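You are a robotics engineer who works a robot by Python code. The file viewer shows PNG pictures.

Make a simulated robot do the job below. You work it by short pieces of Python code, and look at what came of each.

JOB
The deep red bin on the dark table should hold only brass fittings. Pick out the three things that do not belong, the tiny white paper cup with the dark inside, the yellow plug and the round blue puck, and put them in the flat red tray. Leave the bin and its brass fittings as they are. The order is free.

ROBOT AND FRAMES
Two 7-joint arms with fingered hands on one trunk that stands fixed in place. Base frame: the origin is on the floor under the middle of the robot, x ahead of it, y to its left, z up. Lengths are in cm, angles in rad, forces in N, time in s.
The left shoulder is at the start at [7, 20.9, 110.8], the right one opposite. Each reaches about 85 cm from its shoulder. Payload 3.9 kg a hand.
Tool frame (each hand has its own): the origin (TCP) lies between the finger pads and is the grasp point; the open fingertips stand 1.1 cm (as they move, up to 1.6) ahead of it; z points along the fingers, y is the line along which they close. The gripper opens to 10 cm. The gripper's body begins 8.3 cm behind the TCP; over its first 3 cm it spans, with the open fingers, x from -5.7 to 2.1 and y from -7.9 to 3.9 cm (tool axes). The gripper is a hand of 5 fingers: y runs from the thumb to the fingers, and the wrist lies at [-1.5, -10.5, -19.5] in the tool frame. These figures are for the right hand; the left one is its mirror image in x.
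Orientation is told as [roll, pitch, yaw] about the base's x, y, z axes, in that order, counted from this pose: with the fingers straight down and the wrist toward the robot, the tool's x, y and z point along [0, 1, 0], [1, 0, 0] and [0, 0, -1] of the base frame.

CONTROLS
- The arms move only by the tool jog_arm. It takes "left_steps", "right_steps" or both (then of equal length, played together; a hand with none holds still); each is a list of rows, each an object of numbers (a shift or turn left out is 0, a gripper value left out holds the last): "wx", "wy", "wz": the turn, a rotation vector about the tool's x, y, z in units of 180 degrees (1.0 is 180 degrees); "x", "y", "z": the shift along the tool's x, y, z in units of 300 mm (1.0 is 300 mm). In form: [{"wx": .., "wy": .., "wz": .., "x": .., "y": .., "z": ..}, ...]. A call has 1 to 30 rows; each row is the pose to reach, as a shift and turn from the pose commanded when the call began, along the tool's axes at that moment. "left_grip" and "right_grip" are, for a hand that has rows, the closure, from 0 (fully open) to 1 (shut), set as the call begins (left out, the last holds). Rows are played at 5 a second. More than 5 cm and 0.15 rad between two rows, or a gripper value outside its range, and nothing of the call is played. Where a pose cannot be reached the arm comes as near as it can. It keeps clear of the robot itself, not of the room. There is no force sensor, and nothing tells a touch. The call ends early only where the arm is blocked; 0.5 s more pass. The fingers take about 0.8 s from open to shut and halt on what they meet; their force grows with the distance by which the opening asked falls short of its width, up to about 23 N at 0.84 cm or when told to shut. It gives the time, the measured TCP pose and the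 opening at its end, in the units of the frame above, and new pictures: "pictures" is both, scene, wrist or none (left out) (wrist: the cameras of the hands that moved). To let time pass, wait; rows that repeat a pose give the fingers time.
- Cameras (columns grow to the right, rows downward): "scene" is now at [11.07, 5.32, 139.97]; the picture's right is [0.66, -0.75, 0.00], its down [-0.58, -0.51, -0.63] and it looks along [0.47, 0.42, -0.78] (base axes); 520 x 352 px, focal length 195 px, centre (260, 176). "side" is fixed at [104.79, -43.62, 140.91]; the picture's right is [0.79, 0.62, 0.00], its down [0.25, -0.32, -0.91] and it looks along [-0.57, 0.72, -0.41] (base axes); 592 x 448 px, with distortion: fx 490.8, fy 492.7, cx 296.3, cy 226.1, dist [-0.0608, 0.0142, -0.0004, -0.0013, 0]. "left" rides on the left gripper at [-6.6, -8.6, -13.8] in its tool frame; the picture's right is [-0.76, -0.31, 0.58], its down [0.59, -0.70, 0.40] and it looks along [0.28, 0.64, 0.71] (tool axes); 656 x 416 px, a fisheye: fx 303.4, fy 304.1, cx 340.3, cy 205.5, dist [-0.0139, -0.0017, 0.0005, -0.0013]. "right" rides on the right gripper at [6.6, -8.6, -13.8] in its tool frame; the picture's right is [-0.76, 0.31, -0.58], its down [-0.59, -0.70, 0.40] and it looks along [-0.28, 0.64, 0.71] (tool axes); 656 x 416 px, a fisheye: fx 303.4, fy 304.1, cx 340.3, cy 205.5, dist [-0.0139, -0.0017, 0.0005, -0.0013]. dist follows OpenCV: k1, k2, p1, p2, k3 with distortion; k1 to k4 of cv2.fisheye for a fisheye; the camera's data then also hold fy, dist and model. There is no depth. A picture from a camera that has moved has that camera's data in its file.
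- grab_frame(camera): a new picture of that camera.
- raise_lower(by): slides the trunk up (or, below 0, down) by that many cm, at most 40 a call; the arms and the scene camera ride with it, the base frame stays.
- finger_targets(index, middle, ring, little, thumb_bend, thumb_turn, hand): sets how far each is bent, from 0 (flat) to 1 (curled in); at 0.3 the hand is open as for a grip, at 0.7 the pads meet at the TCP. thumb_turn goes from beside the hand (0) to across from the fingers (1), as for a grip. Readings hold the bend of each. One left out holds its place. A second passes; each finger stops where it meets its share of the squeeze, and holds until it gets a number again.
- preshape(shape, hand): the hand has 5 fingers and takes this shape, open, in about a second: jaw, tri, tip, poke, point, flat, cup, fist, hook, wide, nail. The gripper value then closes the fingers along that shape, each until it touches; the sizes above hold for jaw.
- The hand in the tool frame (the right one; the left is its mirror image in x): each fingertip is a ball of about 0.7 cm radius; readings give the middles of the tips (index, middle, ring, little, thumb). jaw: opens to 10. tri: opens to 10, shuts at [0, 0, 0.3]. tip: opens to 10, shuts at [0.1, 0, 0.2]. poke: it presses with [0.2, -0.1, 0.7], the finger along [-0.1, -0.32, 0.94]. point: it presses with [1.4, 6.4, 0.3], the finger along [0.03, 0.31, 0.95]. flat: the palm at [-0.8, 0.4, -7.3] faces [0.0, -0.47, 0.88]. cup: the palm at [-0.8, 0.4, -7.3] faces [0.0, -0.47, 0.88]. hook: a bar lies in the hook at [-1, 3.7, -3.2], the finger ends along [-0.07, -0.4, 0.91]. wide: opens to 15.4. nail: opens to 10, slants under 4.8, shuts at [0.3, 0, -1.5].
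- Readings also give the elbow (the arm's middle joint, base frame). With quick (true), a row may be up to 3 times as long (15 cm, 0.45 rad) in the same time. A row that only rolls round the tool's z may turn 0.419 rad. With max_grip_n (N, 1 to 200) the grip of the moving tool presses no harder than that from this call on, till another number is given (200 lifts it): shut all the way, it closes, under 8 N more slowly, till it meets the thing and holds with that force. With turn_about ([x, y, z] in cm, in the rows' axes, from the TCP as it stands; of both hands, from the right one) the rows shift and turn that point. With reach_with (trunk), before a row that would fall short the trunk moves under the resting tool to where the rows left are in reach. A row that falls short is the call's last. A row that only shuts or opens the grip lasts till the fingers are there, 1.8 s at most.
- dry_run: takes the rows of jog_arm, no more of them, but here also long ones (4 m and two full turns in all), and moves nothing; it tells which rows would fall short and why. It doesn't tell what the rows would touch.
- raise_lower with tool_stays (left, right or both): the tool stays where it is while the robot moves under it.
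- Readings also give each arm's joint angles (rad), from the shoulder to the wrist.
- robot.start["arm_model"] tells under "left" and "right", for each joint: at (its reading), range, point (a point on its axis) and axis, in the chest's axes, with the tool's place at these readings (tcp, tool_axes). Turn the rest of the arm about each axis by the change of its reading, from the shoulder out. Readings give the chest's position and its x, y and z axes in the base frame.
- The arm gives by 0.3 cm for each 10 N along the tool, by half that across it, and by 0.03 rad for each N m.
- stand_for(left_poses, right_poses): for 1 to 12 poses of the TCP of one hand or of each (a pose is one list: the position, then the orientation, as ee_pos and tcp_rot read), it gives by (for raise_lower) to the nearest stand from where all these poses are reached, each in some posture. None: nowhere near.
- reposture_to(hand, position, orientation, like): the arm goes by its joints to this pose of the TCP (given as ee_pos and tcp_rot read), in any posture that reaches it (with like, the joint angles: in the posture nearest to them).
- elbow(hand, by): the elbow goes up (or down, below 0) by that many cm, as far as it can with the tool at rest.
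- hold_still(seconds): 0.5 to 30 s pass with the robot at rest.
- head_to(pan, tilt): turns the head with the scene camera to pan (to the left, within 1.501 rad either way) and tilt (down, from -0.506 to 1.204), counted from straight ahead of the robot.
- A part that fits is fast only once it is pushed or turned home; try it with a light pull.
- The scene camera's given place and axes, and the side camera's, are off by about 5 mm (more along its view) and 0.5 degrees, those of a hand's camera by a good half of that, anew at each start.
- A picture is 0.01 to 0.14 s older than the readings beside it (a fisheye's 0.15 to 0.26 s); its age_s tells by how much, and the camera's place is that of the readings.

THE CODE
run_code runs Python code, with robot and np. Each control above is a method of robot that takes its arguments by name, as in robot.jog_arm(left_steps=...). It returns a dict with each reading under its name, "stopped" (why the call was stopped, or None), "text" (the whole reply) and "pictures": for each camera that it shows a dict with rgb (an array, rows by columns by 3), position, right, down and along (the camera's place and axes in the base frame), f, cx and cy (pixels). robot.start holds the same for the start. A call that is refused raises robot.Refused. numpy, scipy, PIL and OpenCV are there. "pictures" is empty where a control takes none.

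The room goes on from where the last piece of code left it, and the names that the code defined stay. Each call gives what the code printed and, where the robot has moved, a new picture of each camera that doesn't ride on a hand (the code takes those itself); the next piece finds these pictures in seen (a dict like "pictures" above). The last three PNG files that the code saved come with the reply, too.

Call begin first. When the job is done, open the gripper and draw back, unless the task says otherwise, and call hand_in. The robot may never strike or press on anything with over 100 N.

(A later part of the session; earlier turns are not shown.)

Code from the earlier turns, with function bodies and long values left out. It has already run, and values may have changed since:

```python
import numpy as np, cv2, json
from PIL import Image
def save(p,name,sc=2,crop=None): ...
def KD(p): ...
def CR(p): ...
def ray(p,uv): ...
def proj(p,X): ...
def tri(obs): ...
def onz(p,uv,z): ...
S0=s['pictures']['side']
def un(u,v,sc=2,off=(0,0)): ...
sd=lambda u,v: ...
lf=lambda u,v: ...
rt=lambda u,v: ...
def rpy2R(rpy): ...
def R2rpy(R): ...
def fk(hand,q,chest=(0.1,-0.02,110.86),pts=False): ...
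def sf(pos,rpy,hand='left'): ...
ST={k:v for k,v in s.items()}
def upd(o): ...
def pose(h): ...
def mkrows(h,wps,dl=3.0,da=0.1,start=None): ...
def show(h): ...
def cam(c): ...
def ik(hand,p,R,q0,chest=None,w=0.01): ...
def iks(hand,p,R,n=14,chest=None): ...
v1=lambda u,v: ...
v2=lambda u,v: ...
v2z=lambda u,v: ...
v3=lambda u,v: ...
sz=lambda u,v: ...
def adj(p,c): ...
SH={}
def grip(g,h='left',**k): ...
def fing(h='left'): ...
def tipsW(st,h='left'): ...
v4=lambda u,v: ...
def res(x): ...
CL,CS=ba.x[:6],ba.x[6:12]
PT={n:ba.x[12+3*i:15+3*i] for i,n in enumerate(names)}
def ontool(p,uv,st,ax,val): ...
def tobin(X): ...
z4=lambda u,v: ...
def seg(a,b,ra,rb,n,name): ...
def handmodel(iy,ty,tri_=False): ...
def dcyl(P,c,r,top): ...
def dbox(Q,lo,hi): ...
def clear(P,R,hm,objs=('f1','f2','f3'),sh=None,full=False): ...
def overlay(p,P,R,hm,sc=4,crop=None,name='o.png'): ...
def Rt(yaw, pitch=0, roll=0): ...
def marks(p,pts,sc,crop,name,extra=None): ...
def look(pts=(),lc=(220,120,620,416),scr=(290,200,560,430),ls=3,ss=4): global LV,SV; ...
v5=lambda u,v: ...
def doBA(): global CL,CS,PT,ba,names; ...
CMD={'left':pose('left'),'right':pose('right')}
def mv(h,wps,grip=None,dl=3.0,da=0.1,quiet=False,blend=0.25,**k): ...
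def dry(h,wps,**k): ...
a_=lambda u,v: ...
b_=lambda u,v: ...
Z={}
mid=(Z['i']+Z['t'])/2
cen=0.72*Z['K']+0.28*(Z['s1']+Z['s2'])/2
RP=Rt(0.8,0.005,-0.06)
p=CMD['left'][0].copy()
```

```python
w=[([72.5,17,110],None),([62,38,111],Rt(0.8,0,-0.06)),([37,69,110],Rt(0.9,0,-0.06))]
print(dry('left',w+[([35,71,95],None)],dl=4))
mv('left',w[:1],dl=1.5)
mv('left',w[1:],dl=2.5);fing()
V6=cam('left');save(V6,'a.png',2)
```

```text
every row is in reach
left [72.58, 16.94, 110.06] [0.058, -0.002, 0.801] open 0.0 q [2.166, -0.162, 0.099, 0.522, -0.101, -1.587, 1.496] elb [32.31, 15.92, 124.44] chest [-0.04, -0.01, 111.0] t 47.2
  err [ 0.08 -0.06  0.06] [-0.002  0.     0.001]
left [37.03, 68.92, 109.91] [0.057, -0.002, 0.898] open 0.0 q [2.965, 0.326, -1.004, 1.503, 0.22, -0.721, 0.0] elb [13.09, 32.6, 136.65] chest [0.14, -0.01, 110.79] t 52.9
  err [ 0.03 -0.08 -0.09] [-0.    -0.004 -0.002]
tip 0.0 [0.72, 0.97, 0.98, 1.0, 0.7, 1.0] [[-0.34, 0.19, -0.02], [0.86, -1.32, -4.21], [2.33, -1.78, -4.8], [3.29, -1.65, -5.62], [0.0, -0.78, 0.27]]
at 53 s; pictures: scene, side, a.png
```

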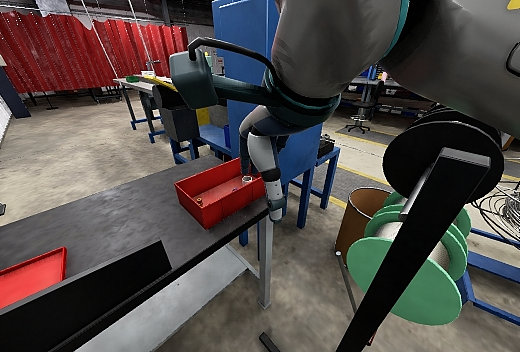

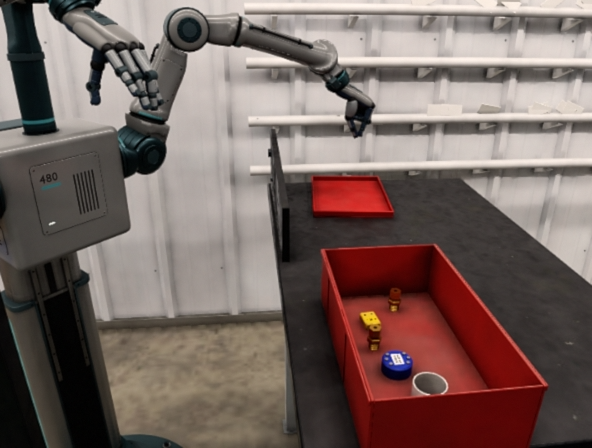

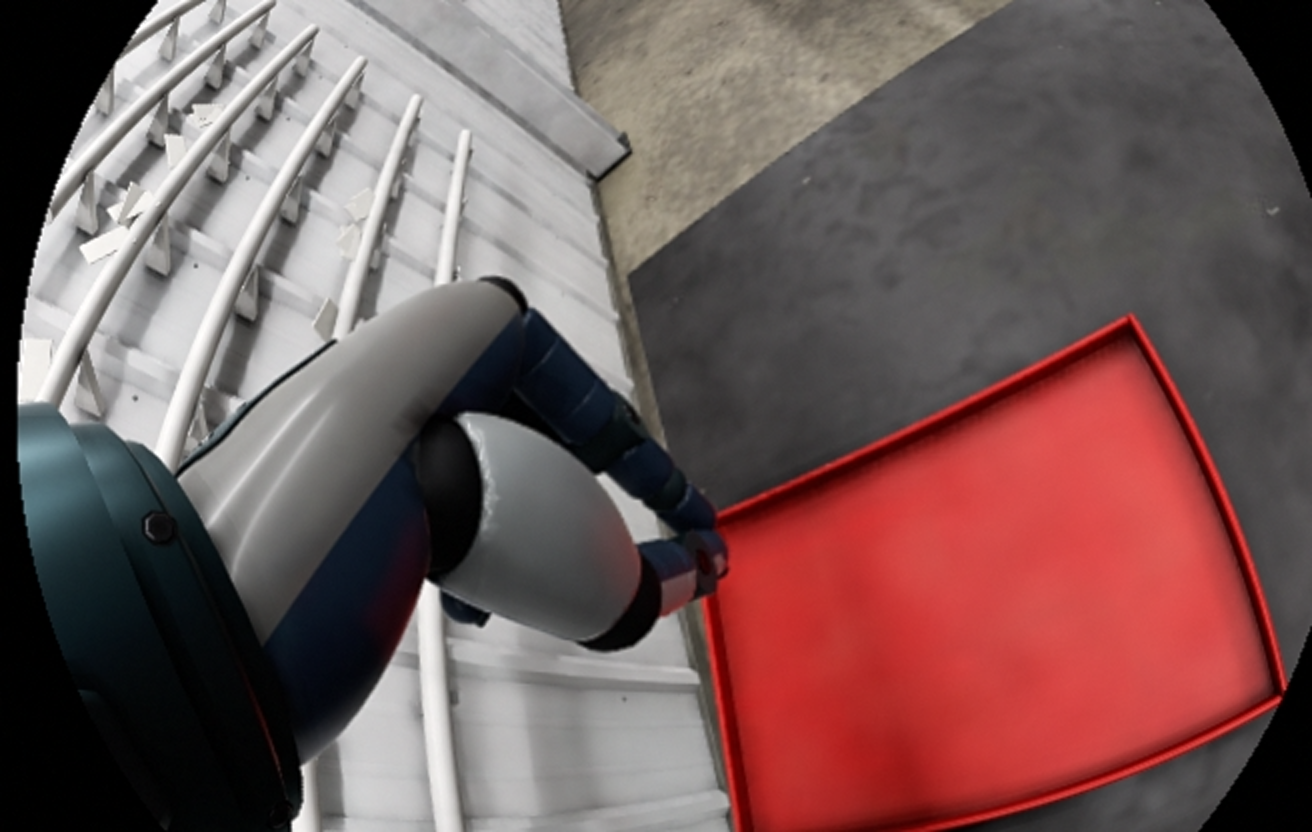

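```python
save(seen['side'],'c.png',6,(330,270,500,420))
mv('left',[([62,38,111],Rt(0.8,0,-0.06)),([72,17.5,109],Rt(0.8,0,-0.03))],grip=0.55,dl=3.5);fing()
V7=cam('left');save(V7,'a.png',4,(320,130,656,400))
```

```text
left [71.89, 17.38, 108.98] [0.031, -0.002, 0.799] open 5.09 q [2.265, -0.276, -0.216, 0.737, 0.19, -1.381, 1.367] elb [30.35, 13.72, 126.25] chest [0.13, -0.06, 110.74] t 59.7
  err [-0.11 -0.12 -0.02] [ 0.002 -0.001 -0.001]
tip 5.09 [0.5, 0.91, 0.94, 0.96, 0.54, 1.0] [[0.02, 2.88, 0.39], [0.84, -1.18, -3.18], [2.33, -1.72, -4.16], [3.33, -1.62, -4.85], [0.01, -2.98, 0.29]]
at 60 s; pictures: scene, side, c.png, a.png
```

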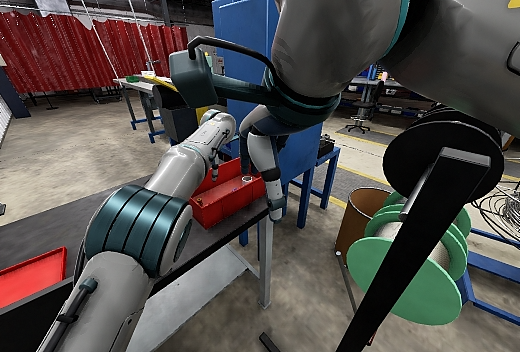

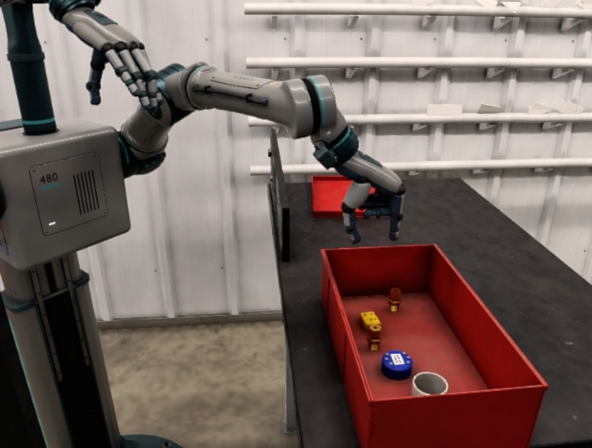

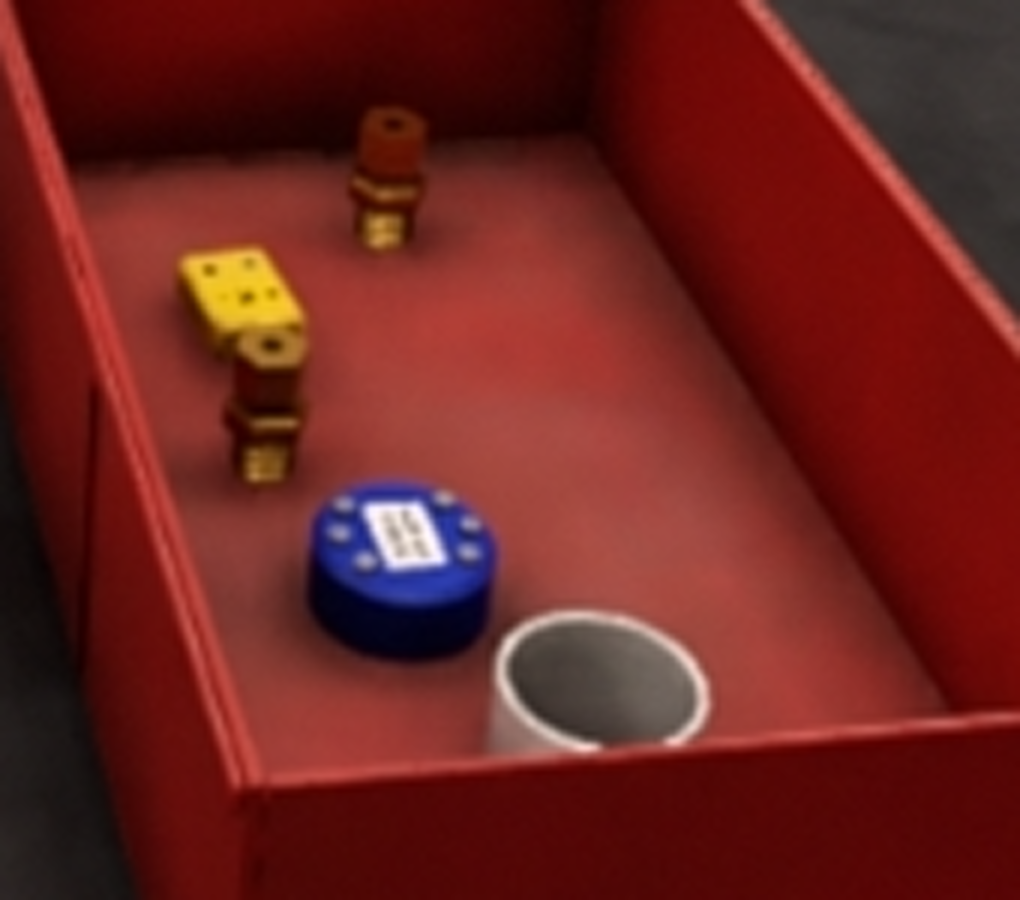

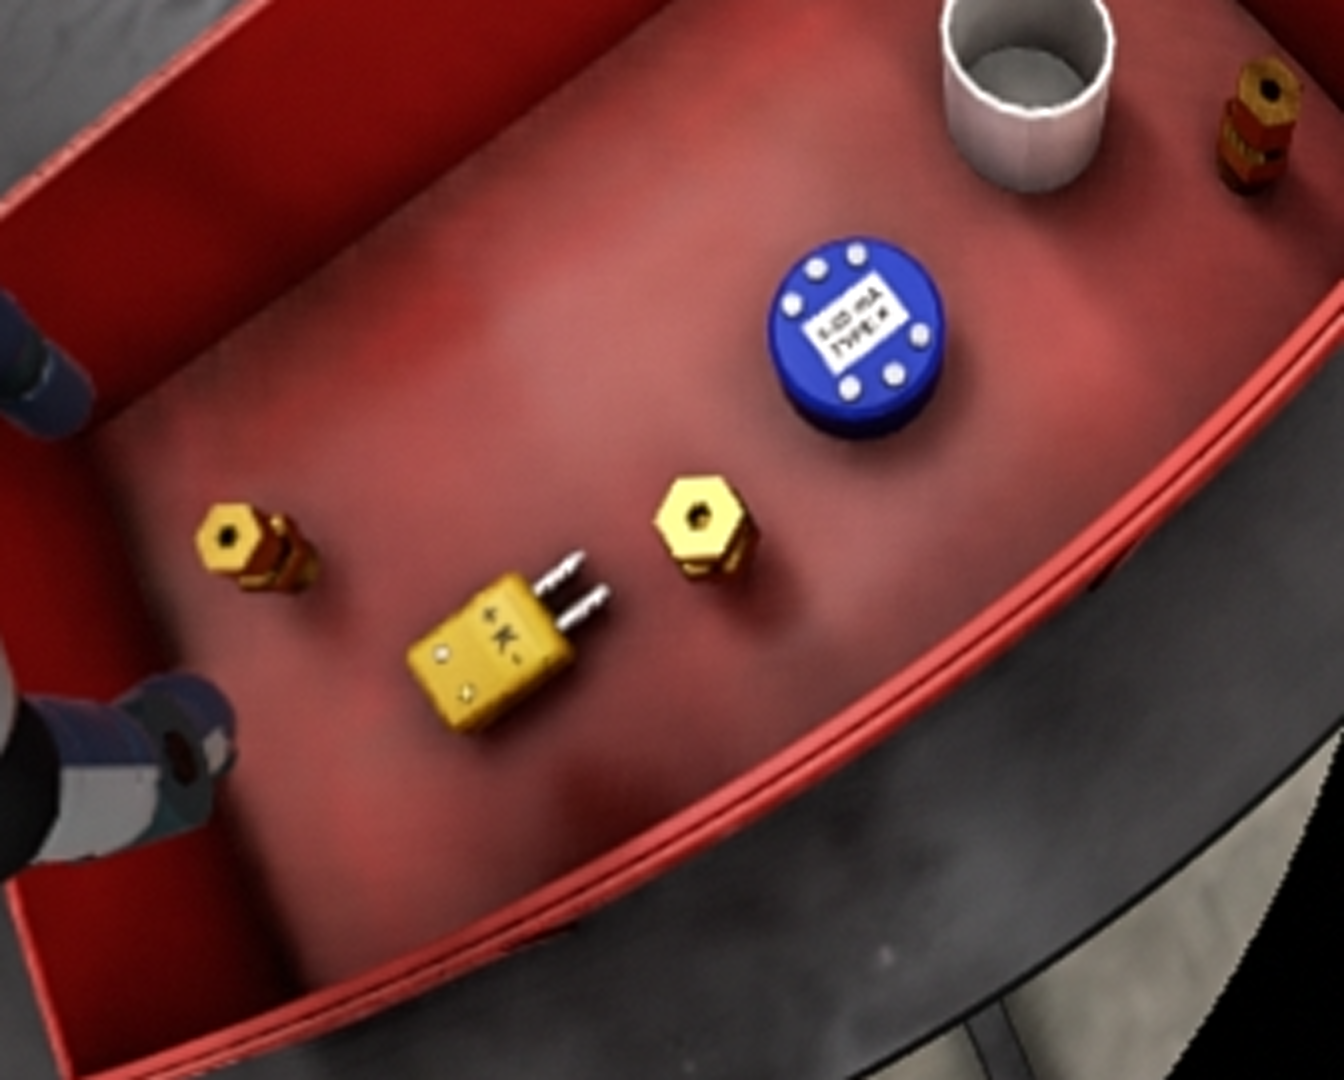

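```python
V7a=adj(V7,CL);z7=lambda u,v:(V7a,un(u,v,4,(320,130)));SA=adj(S0,CS);szz=lambda u,v:(SA,un(u,v,6,(330,270)))
for n,o_ in dict(K=[z7(504,637),szz(247,297)],s1=[z7(442,653),szz(250,262)],s2=[z7(466,693),szz(210,270)],f2=[z7(699,516),szz(270,344)],f1=[z7(227,536),szz(394,123)],puck=[z7(854,324),szz(405,535)]).items():
    Z[n],e=tri(o_);print(n,Z[n],e)
pc=np.array([onz(*z7(*uv),Z['K'][2]) for uv in [(404,657),(514,569),(571,646),(458,727)]]);print(pc,pc.mean(0))
ax=(pc[1]-pc[0]+pc[2]-pc[3]);print('axis',ax/2,np.arctan2(ax[1],ax[0])+np.pi/2,tobin(pc.mean(0)))
tiles=[]
for sh,g in [('tri',0.6),('nail',0.63)]:
    upd(robot.preshape(shape=sh,hand='left'));grip(g);upd(robot.hold_still(seconds=0.5));fing()
    b=cam('side');SH[(sh,'prof')]=(b,dict(ST))
    tiles.append(cv2.resize(b['rgb'][130:260,300:420],None,fx=6,fy=6,interpolation=cv2.INTER_CUBIC))
Image.fromarray(np.hstack(tiles)).save('a.png')
```

```text
K [73.01 16.28 94.31] [[0.2, 0.4], [0.3, -0.1]]
s1 [72.25 17.7  94.38] [[0.2, 0.4], [0.2, -0.1]]
s2 [71.48 16.83 94.25] [[0.2, 0.3], [0.2, -0.0]]
f2 [76.26 11.76 96.75] [[0.5, 1.0], [0.6, -0.2]]
f1 [73.51 23.29 96.69] [[0.3, 0.4], [0.3, -0.1]]
puck [81.61  9.25 95.01] [[0.5, 0.9], [0.6, -0.2]]
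[[71.94 18.71 94.31]
 [74.7  16.56 94.31]
 [73.22 14.59 94.31]
 [70.66 16.75 94.31]] [72.63   16.6525 94.31  ]
axis [ 2.66  -2.155  0.   ] 0.8898967033133737 [[ 9.031984    7.03488186 94.31      ]]
tri 3.91 [0.54, 0.54, 0.94, 0.96, 0.55, 1.0] [[-0.95, 2.65, 0.37], [0.83, 2.63, 0.4], [2.33, -1.72, -4.16], [3.33, -1.62, -4.85], [-0.1, -2.79, 0.31]]
nail 3.67 [0.67, 0.91, 0.94, 0.96, 0.45, 1.0] [[-0.18, 2.5, -1.39], [0.95, -1.08, -3.19], [2.33, -1.72, -4.16], [3.33, -1.62, -4.85], [-0.25, -2.54, -1.48]]
at 66 s; pictures: scene, side, a.png
```

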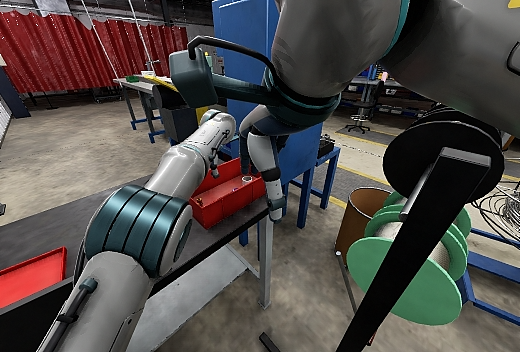

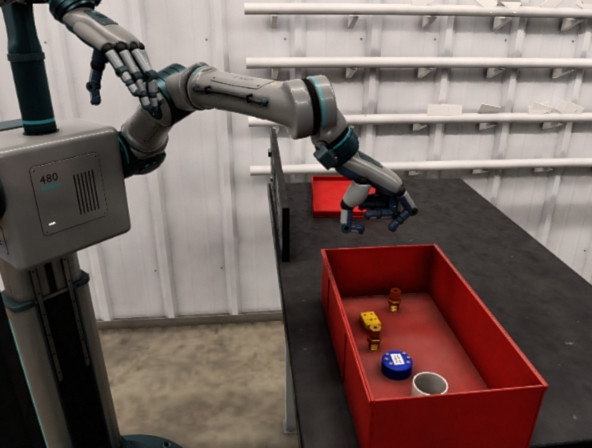

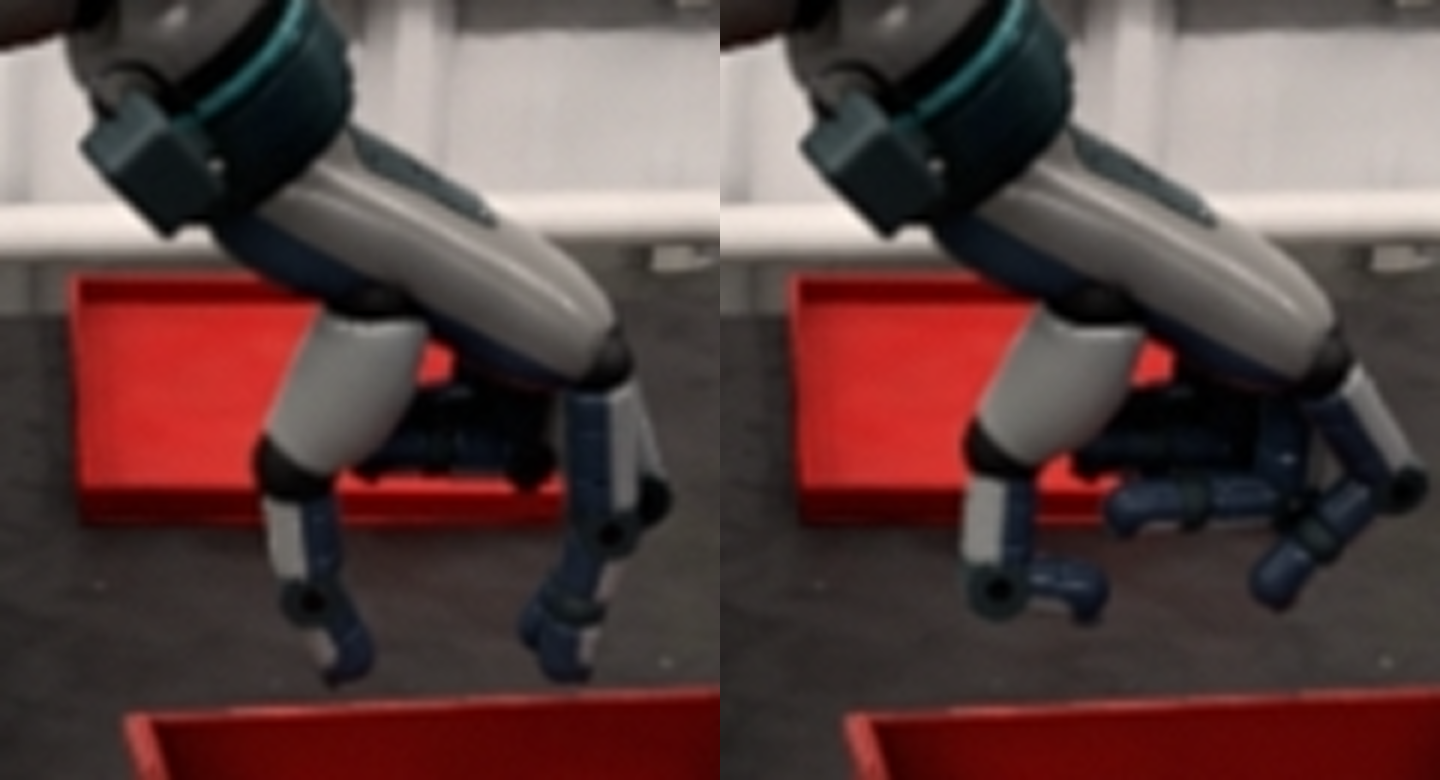

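```python
FZ=93.0;RIMZ=102.8
upd(robot.preshape(shape='tri',hand='left'));grip(0.6);fing()
RP=Rt(0.88,-0.01,-0.03);PL=np.array([72.68,16.6,94.1])
print(clear(PL,RP,handmodel(2.7,-2.8,True),('f1','f2')))
mv('left',[(PL+[0.2,0.2,9],RP)]);mv('left',[(PL+[0.1,0.1,1.5],RP)],dl=1.0);fing()
look([],lc=(280,180,460,330),scr=(335,275,425,365),ls=7,ss=10)
```

```text
tri 3.95 [0.54, 0.54, 0.94, 0.96, 0.54, 1.0] [[-0.91, 2.72, 0.37], [0.91, 2.61, 0.41], [2.33, -1.72, -4.16], [3.33, -1.62, -4.85], [0.04, -2.92, 0.27]]
({'near': (0.84, 'thumb'), 'far': (8.68, 'index'), 'left': (2.75, 'little'), 'right': (16.74, 'camera'), 'f1': (1.32, 'ring'), 'f2': (3.91, 'thumb'), 'floor': (0.02, 'indextip')}, 59.5)
left [72.75, 16.84, 102.87] [0.034, 0.011, 0.882] open 3.9 q [2.133, -0.298, -0.253, 0.686, 0.185, -1.374, 1.491] elb [31.98, 13.07, 123.39] chest [0.17, -0.04, 110.74] t 70.3
  err [-0.13  0.04 -0.23] [0.002 0.004 0.002]
left [73.1, 16.69, 95.65] [0.034, 0.011, 0.882] open 3.9 q [2.063, -0.293, -0.183, 0.775, 0.014, -1.21, 1.55] elb [32.67, 13.12, 121.56] chest [-0.12, 0.18, 110.92] t 72.4
  err [ 0.32 -0.01  0.05] [0.002 0.004 0.002]
tri 3.9 [0.54, 0.54, 0.94, 0.96, 0.54, 1.0] [[-0.91, 2.72, 0.37], [0.91, 2.61, 0.41], [2.33, -1.72, -4.16], [3.33, -1.62, -4.85], [0.02, -2.73, 0.34]]
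at 72 s; pictures: scene, side, a.png, b.png
```

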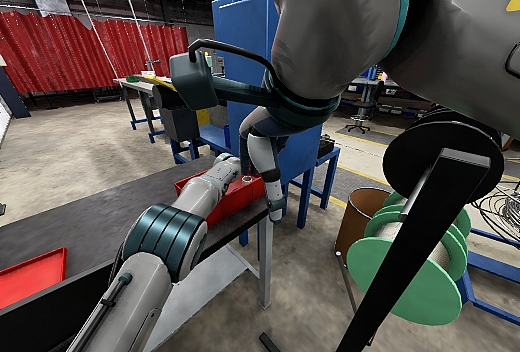

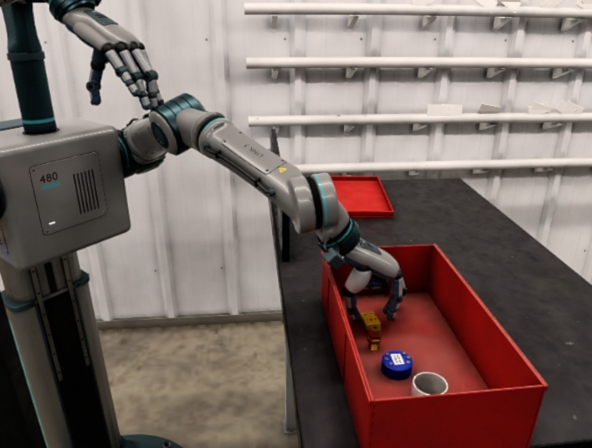

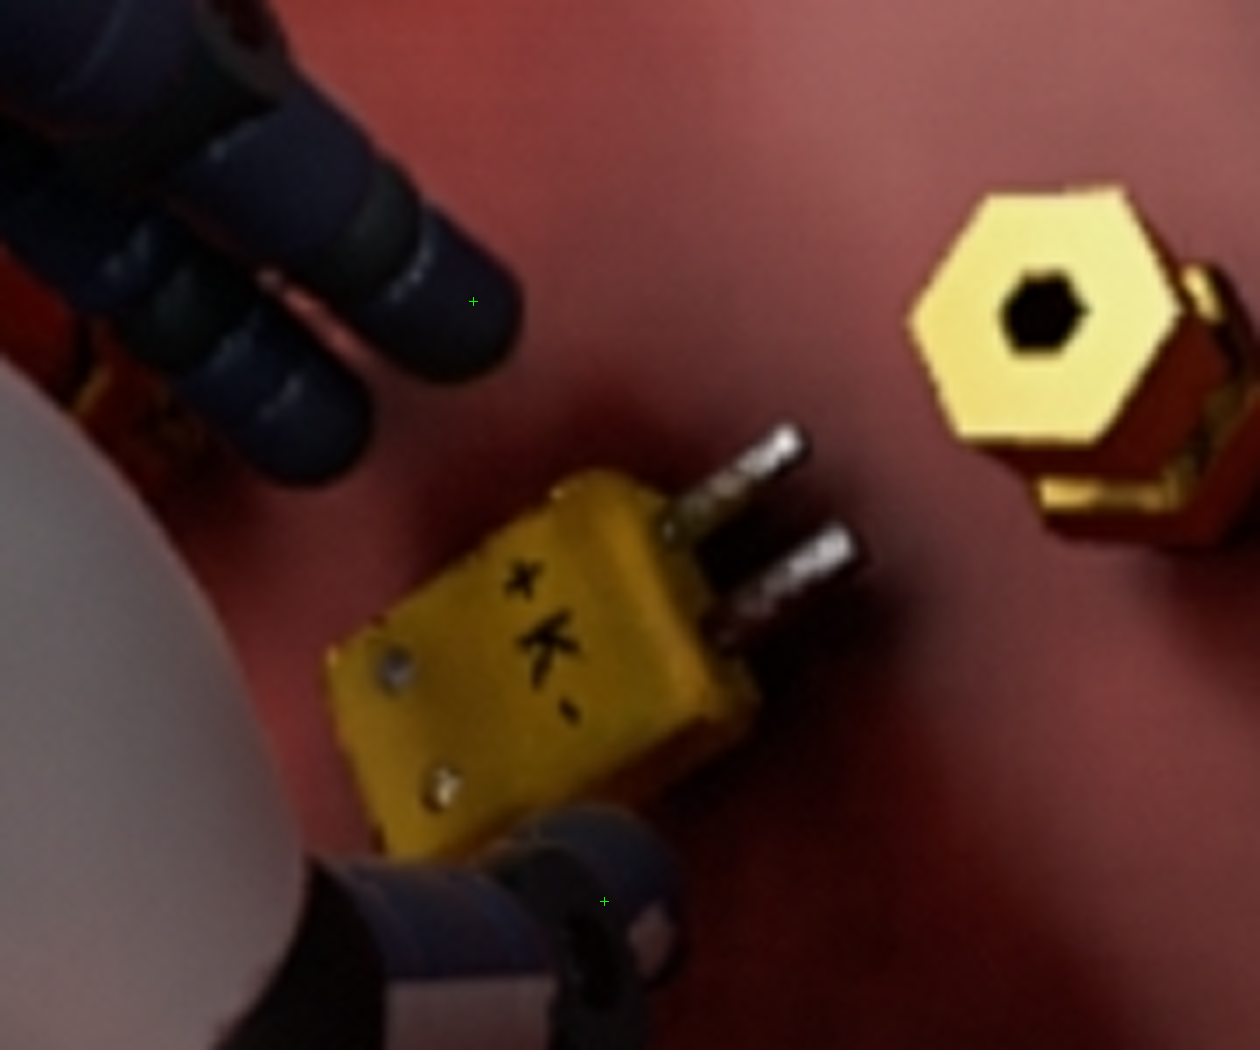

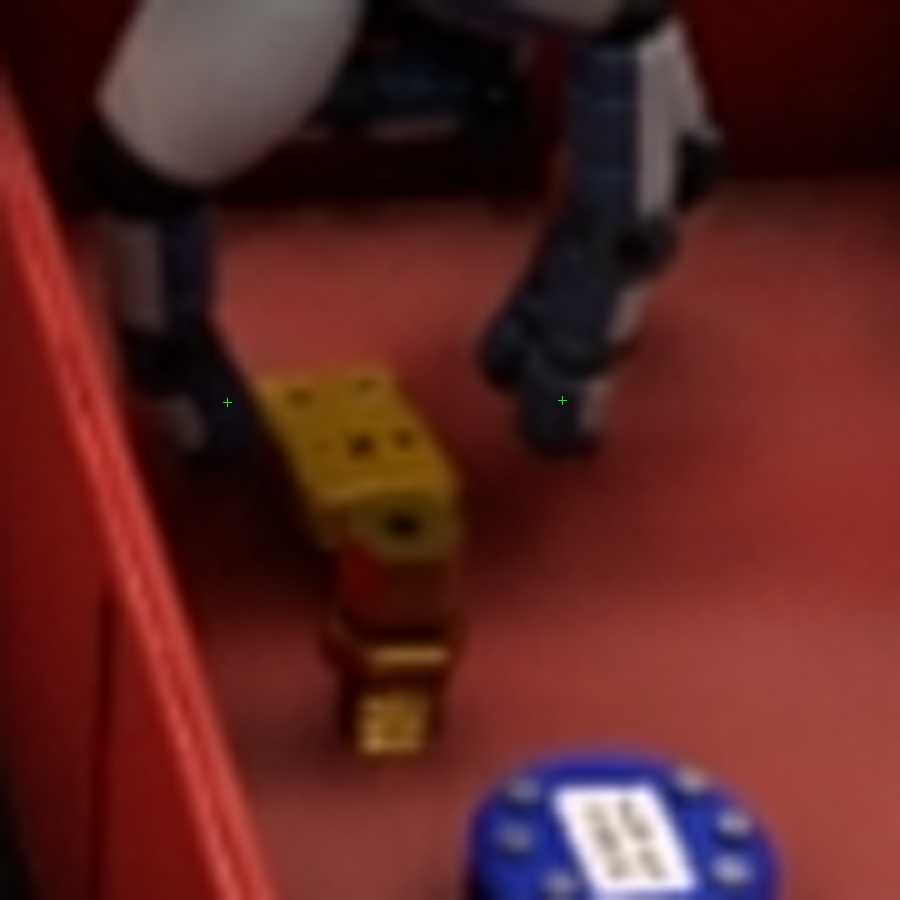

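```python
for n,o_ in dict(i=[a_(447,305),b_(563,413)],m=[a_(302,418),b_(518,352)],t=[a_(588,893),b_(218,420)],K=[a_(548,648),b_(361,445)],s1=[a_(394,670),b_(368,386)],s2=[a_(442,788),b_(300,397)],f2=[a_(1042,312),b_(402,523)]).items():
    Z[n],e=tri(o_);print(n,Z[n],e)
print(tipsW(ST)[[0,1,4]].round(2))
mid=((Z['i']+Z['m'])/2+Z['t'])/2; cen=0.62*Z['K']+0.38*(Z['s1']+Z['s2'])/2
d=cen-mid;print('plug top centre - tip mid',d.round(2),'tool',(RP.T@d).round(2))
```

```text
i [75.42 18.71 94.77] [[1.6, 1.6], [0.6, -0.6]]
m [73.98 19.79 94.82] [[1.7, 1.7], [0.7, -0.7]]
t [71.14 14.99 94.75] [[1.1, 2.7], [1.0, -0.3]]
K [72.85 16.73 94.08] [[1.4, 2.2], [0.8, -0.5]]
s1 [72.12 18.13 94.21] [[1.4, 2.0], [0.8, -0.5]]
s2 [71.34 17.23 94.1 ] [[1.1, 1.9], [0.7, -0.3]]
f2 [76.19 12.1  96.63] [[2.3, 3.5], [1.1, -0.6]]
[[75.52 18.22 95.22]
 [74.04 19.29 95.24]
 [71.34 14.6  95.34]]
plug top centre - tip mid [-0.5  -0.03 -0.66] tool [ 0.34 -0.33  0.68]
at 72 s; pictures: none, as the robot has not moved
```

```python
def f2px(p,guess):
    g=p['rgb'].astype(float).sum(2);u,v=int(guess[0]),int(guess[1]);w=g[v-14:v+15,u-14:u+15]
    m=(w<120).astype(np.uint8);n,lab,stt,cen=cv2.connectedComponentsWithStats(m)
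    k=min(range(1,n),key=lambda k:np.hypot(*(cen[k]-14)));return (cen[k]+[u-14,v-14]).round(2)
p=CMD['left'][0]+[-0.45,-0.03,0]
mv('left',[(p+[0,0,-0.3],None),(p+[0,0,-0.9],None)],dl=0.3,blend=0);fing()
for dz in [0.9,1.1,1.3,1.5]:
    if dz>0.9: mv('left',[(p+[0,0,-dz],None)],blend=0,quiet=True)
    c=adj(cam('left'),CL);print(dz,ST['left_ee_pos'],ST['left_bend'],ST['left_fingertips'][0],ST['left_fingertips'][4],f2px(c,proj(c,PT['f2'])[0]),proj(c,PT['f2'])[0].round(1))
look([],lc=(280,180,460,330),scr=(335,275,425,365),ls=7,ss=10)
```

```text
left [72.5, 16.69, 94.78] [0.034, 0.011, 0.882] open 3.9 q [2.089, -0.269, -0.103, 0.838, -0.098, -1.176, 1.593] elb [32.87, 13.61, 122.54] chest [-0.05, 0.03, 111.02] t 73.6
  err [0.09 0.02 0.07] [0.001 0.003 0.001]
tri 3.9 [0.54, 0.54, 0.94, 0.96, 0.54, 1.0] [[-0.91, 2.72, 0.37], [0.91, 2.61, 0.41], [2.33, -1.72, -4.16], [3.33, -1.62, -4.85], [0.02, -2.73, 0.34]]
0.9 [72.5, 16.69, 94.78] [0.54, 0.54, 0.94, 0.96, 0.54, 1.0] [-0.91, 2.72, 0.37] [0.02, -2.73, 0.34] [425.95 207.38] [430.4 209.5]
1.1 [72.49, 16.81, 94.59] [0.54, 0.54, 0.94, 0.96, 0.54, 1.0] [-0.91, 2.72, 0.37] [0.02, -2.73, 0.34] [424.7  206.52] [431.5 211.6]
1.3 [72.46, 16.67, 94.39] [0.54, 0.54, 0.94, 0.96, 0.54, 1.0] [-0.91, 2.72, 0.37] [0.02, -2.73, 0.34] [424.62 205.06] [429.1 209. ]
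1.5 [72.51, 16.66, 94.38] [0.54, 0.54, 0.94, 0.96, 0.54, 1.0] [-0.91, 2.72, 0.37] [0.02, -2.73, 0.34] [423.6  204.37] [428.5 210. ]
at 75 s; pictures: scene, side, a.png, b.png
```

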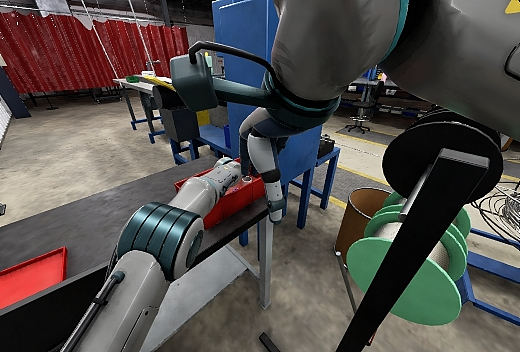

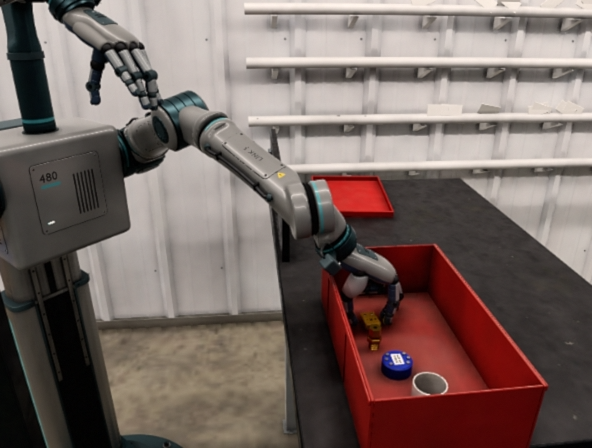

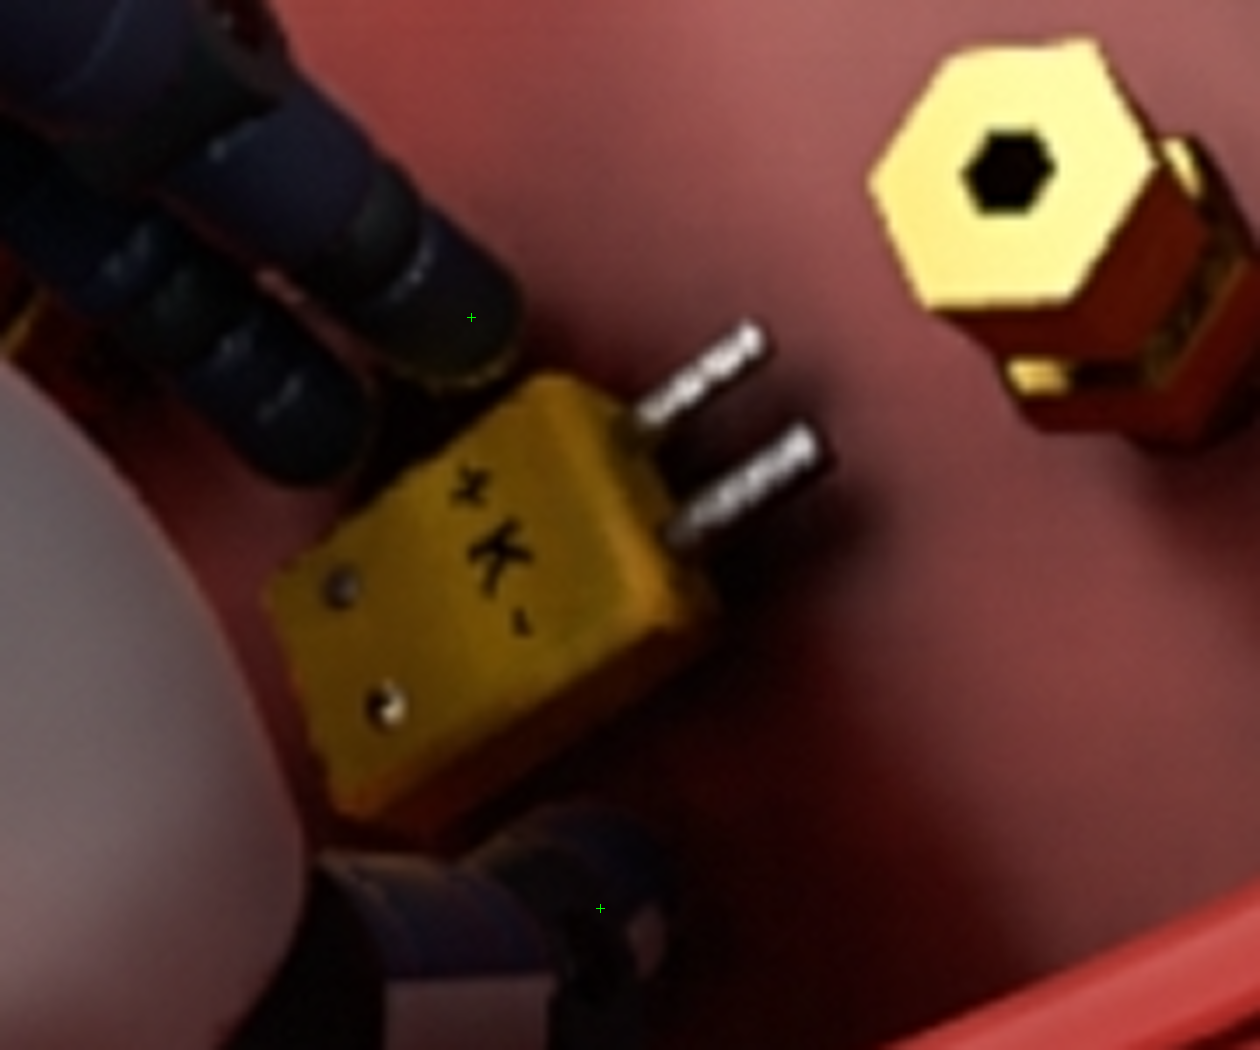

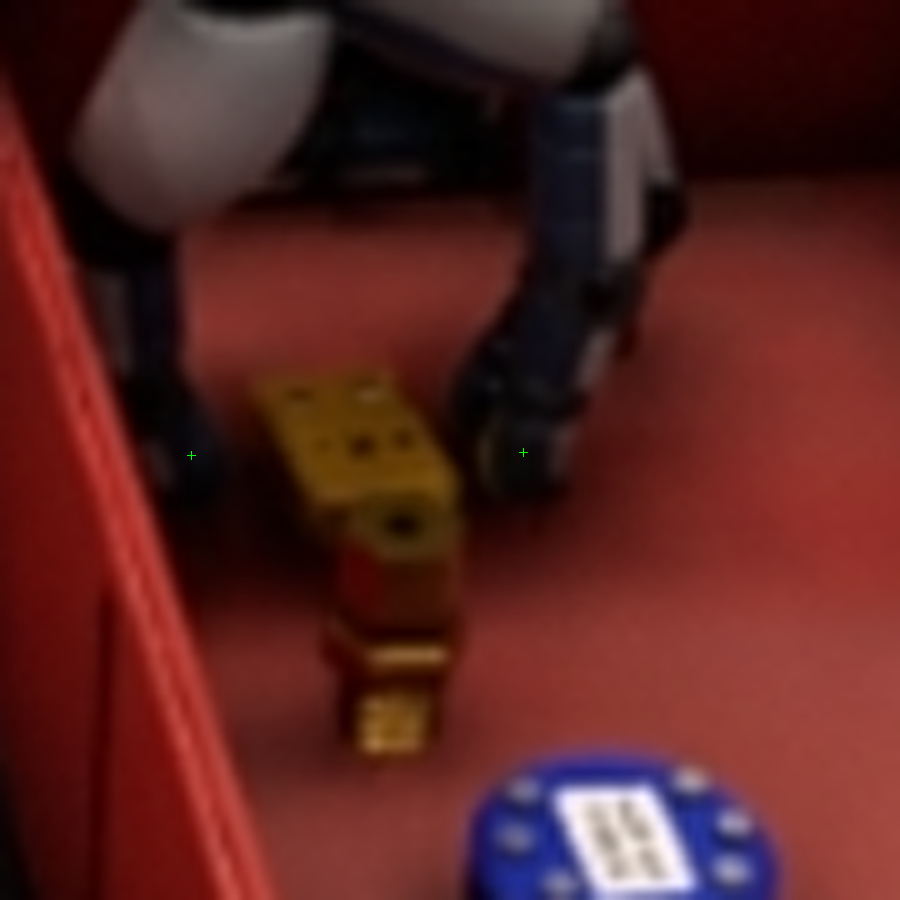

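```python
def shift(p1,p2,box):
    x0,y0,x1,y1=box
    a=cv2.cvtColor(p1['rgb'],cv2.COLOR_RGB2GRAY).astype(np.float32)[y0:y1,x0:x1];b=cv2.cvtColor(p2['rgb'],cv2.COLOR_RGB2GRAY).astype(np.float32)[y0:y1,x0:x1]
    W=np.eye(2,3,dtype=np.float32)
    cc,W=cv2.findTransformECC(a,b,W,cv2.MOTION_TRANSLATION,(3,100,1e-6),None,3)
    return W[:,2].round(2)
s1_=cam('side');h1=cam('left')
mv('left',[(CMD['left'][0]+[0,0,-0.2],None)],blend=0);fing()
s2_=cam('side');h2=cam('left')
print('side',shift(s1_,s2_,(352,246,395,275)),'hand-scene',shift(h1,h2,(400,180,460,245)),'fingers',shift(h1,h2,(290,185,345,240)),'thumb',shift(h1,h2,(320,295,380,330)))
print('expected',proj(SA,[70,14,104.8])-proj(SA,[70,14,105]))
```

```text
left [72.49, 16.65, 94.37] [0.028, 0.008, 0.885] open 3.94 q [2.08, -0.269, -0.106, 0.836, -0.099, -1.164, 1.593] elb [32.78, 13.4, 121.87] chest [-0.19, -0.08, 111.02] t 75.6
  err [ 0.08 -0.02  0.46] [-0.    -0.004  0.005]
tri 3.94 [0.54, 0.54, 0.94, 0.96, 0.54, 1.0] [[-0.91, 2.72, 0.37], [0.91, 2.61, 0.41], [2.33, -1.72, -4.16], [3.33, -1.62, -4.85], [0.02, -2.73, 0.34]]
side [-0.11  0.05] hand-scene [-0.62  1.35] fingers [0.   0.06] thumb [-0.33  0.76]
expected [[-0.06134081  1.14401617]]
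at 76 s; pictures: scene, side
```

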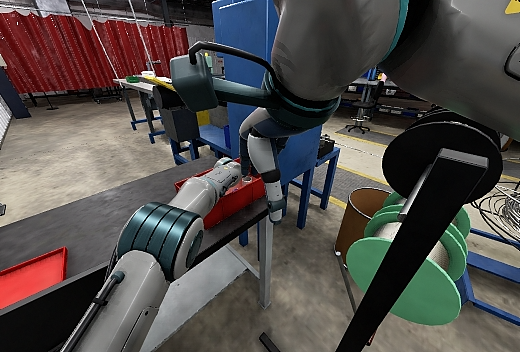

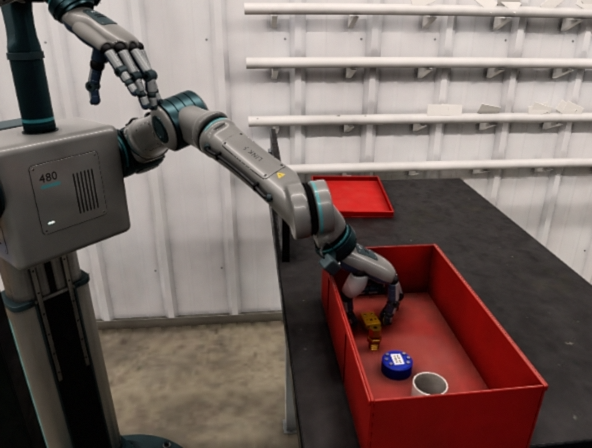

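```python
mv('left',[(CMD['left'][0]+[0,0,0.4],None)],blend=0)
o=grip(1.0,max_grip_n=7);upd(robot.hold_still(seconds=0.5));fing()
h0=cam('left')
mv('left',[(CMD['left'][0]+[0,0,1.2],None)],dl=0.4,blend=0);fing()
h1=cam('left');upd(robot.hold_still(seconds=3));h2=cam('left');fing()
print(shift(h0,h1,(325,245,365,280)),shift(h1,h2,(325,245,365,280)))
Image.fromarray(np.hstack([cv2.resize(h['rgb'][190:320,290:410],None,fx=4,fy=4,interpolation=cv2.INTER_CUBIC) for h in(h0,h1,h2)])).save('a.png')
save(cam('side'),'b.png',9,(335,275,425,365))
```

```text
left [72.46, 16.62, 94.38] [0.03, 0.01, 0.885] open 3.89 q [2.086, -0.271, -0.105, 0.841, -0.098, -1.166, 1.595] elb [32.47, 13.39, 122.19] chest [-0.11, -0.05, 111.01] t 76.2
  err [ 0.05 -0.05  0.07] [-0.    -0.001  0.005]
tri 2.05 [0.64, 0.63, 0.94, 0.96, 0.59, 1.0] [[-0.87, 1.49, 0.35], [0.86, 1.58, 0.42], [2.3, -1.73, -4.18], [3.33, -1.62, -4.85], [0.01, -2.16, 0.23]]
left [72.56, 16.61, 95.39] [0.031, 0.01, 0.881] open 1.9 q [2.101, -0.269, -0.101, 0.84, -0.089, -1.185, 1.59] elb [32.44, 13.49, 122.66] chest [0.13, -0.0, 110.92] t 78.6
  err [ 0.15 -0.06 -0.12] [ 0.    -0.     0.001]
tri 1.9 [0.64, 0.63, 1.0, 1.0, 0.6, 1.0] [[-0.9, 1.38, 0.33], [0.93, 1.51, 0.4], [2.34, -2.02, -5.25], [3.25, -1.83, -6.23], [0.06, -2.05, 0.29]]
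tri 1.89 [0.64, 0.63, 1.0, 1.0, 0.6, 1.0] [[-0.9, 1.38, 0.33], [0.92, 1.59, 0.35], [2.31, -1.91, -5.54], [3.19, -1.7, -6.31], [0.12, -2.06, 0.33]]
[-1.11 -1.19] [-0.39  0.54]
at 82 s; pictures: scene, side, a.png, b.png
```

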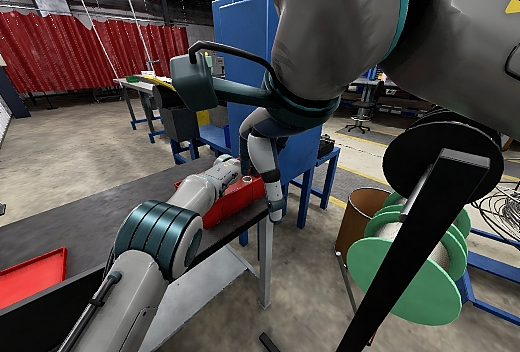

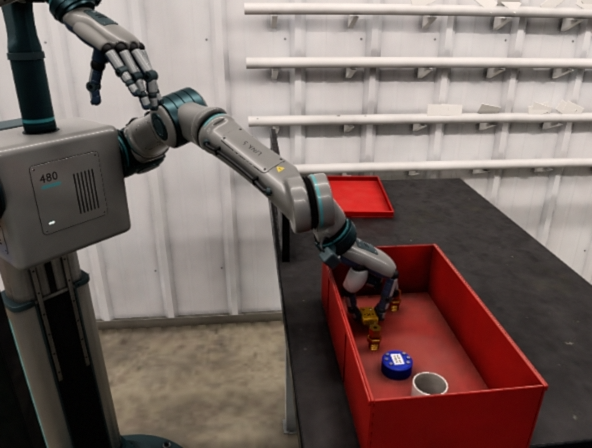

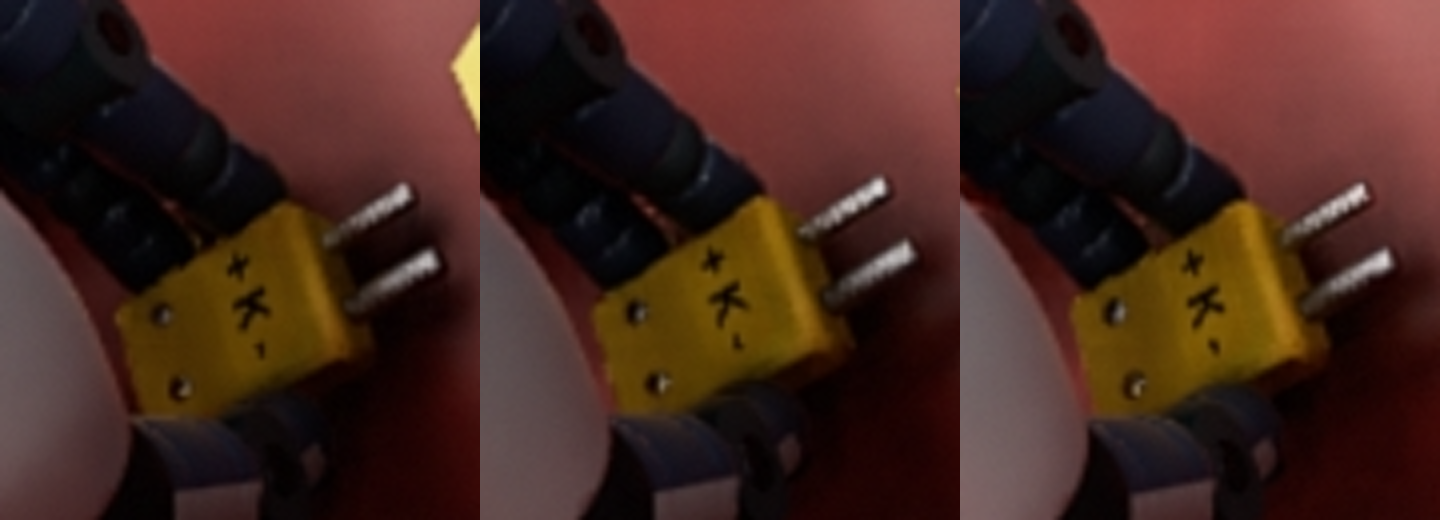

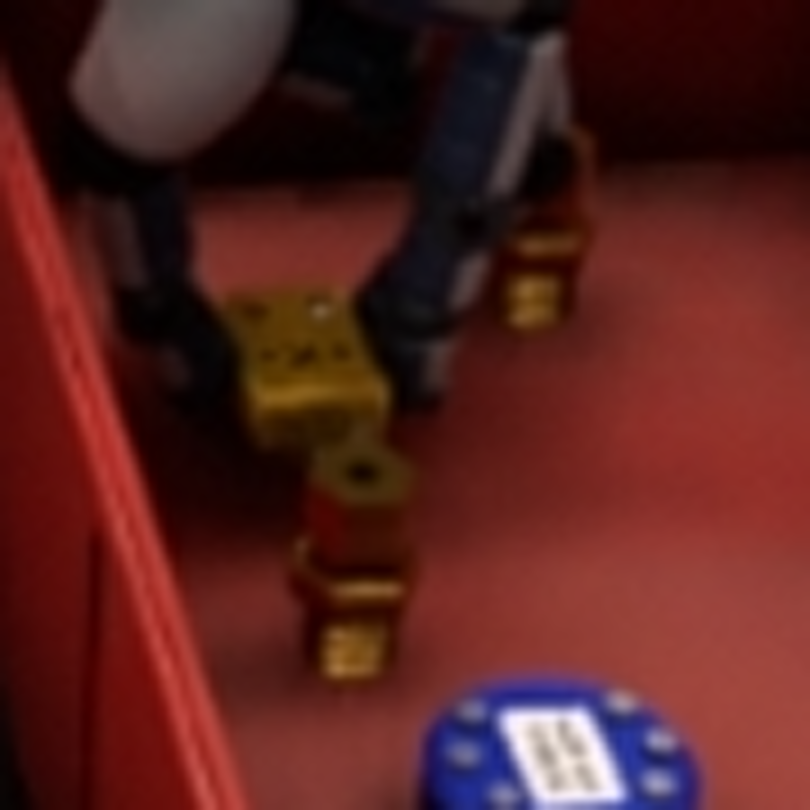

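```python
BOX=(325,245,365,280);hs=[h2]
upd(robot.hold_still(seconds=4));h=cam('left');hs.append(h);print(shift(h2,h,BOX),ST['left_opening'])
for dz in [[0,0,1.5],[0,0,2.5]]:
    mv('left',[(CMD['left'][0]+dz,None)],dl=0.8,quiet=True);h=cam('left');hs.append(h);print(shift(h2,h,BOX),ST['left_opening'],ST['left_ee_pos'])
fing()
def strip(hs,name='a.png',box=(290,190,410,320),sc=3):
    Image.fromarray(np.hstack([cv2.resize(h['rgb'][box[1]:box[3],box[0]:box[2]],None,fx=sc,fy=sc,interpolation=cv2.INTER_CUBIC) for h in hs])).save(name)
strip(hs);save(cam('side'),'b.png',9,(335,255,425,345))
```

```text
[ 0.21 -0.03] 1.89
[ 0.23 -0.36] 1.89 [72.49, 16.53, 97.08]
[ 0.2  -0.16] 1.89 [72.66, 16.71, 99.53]
tri 1.89 [0.64, 0.63, 1.0, 1.0, 0.6, 1.0] [[-0.9, 1.38, 0.33], [0.88, 1.52, 0.38], [2.31, -1.91, -5.54], [3.19, -1.7, -6.31], [0.04, -2.2, 0.32]]
at 88 s; pictures: scene, side, a.png, b.png
```

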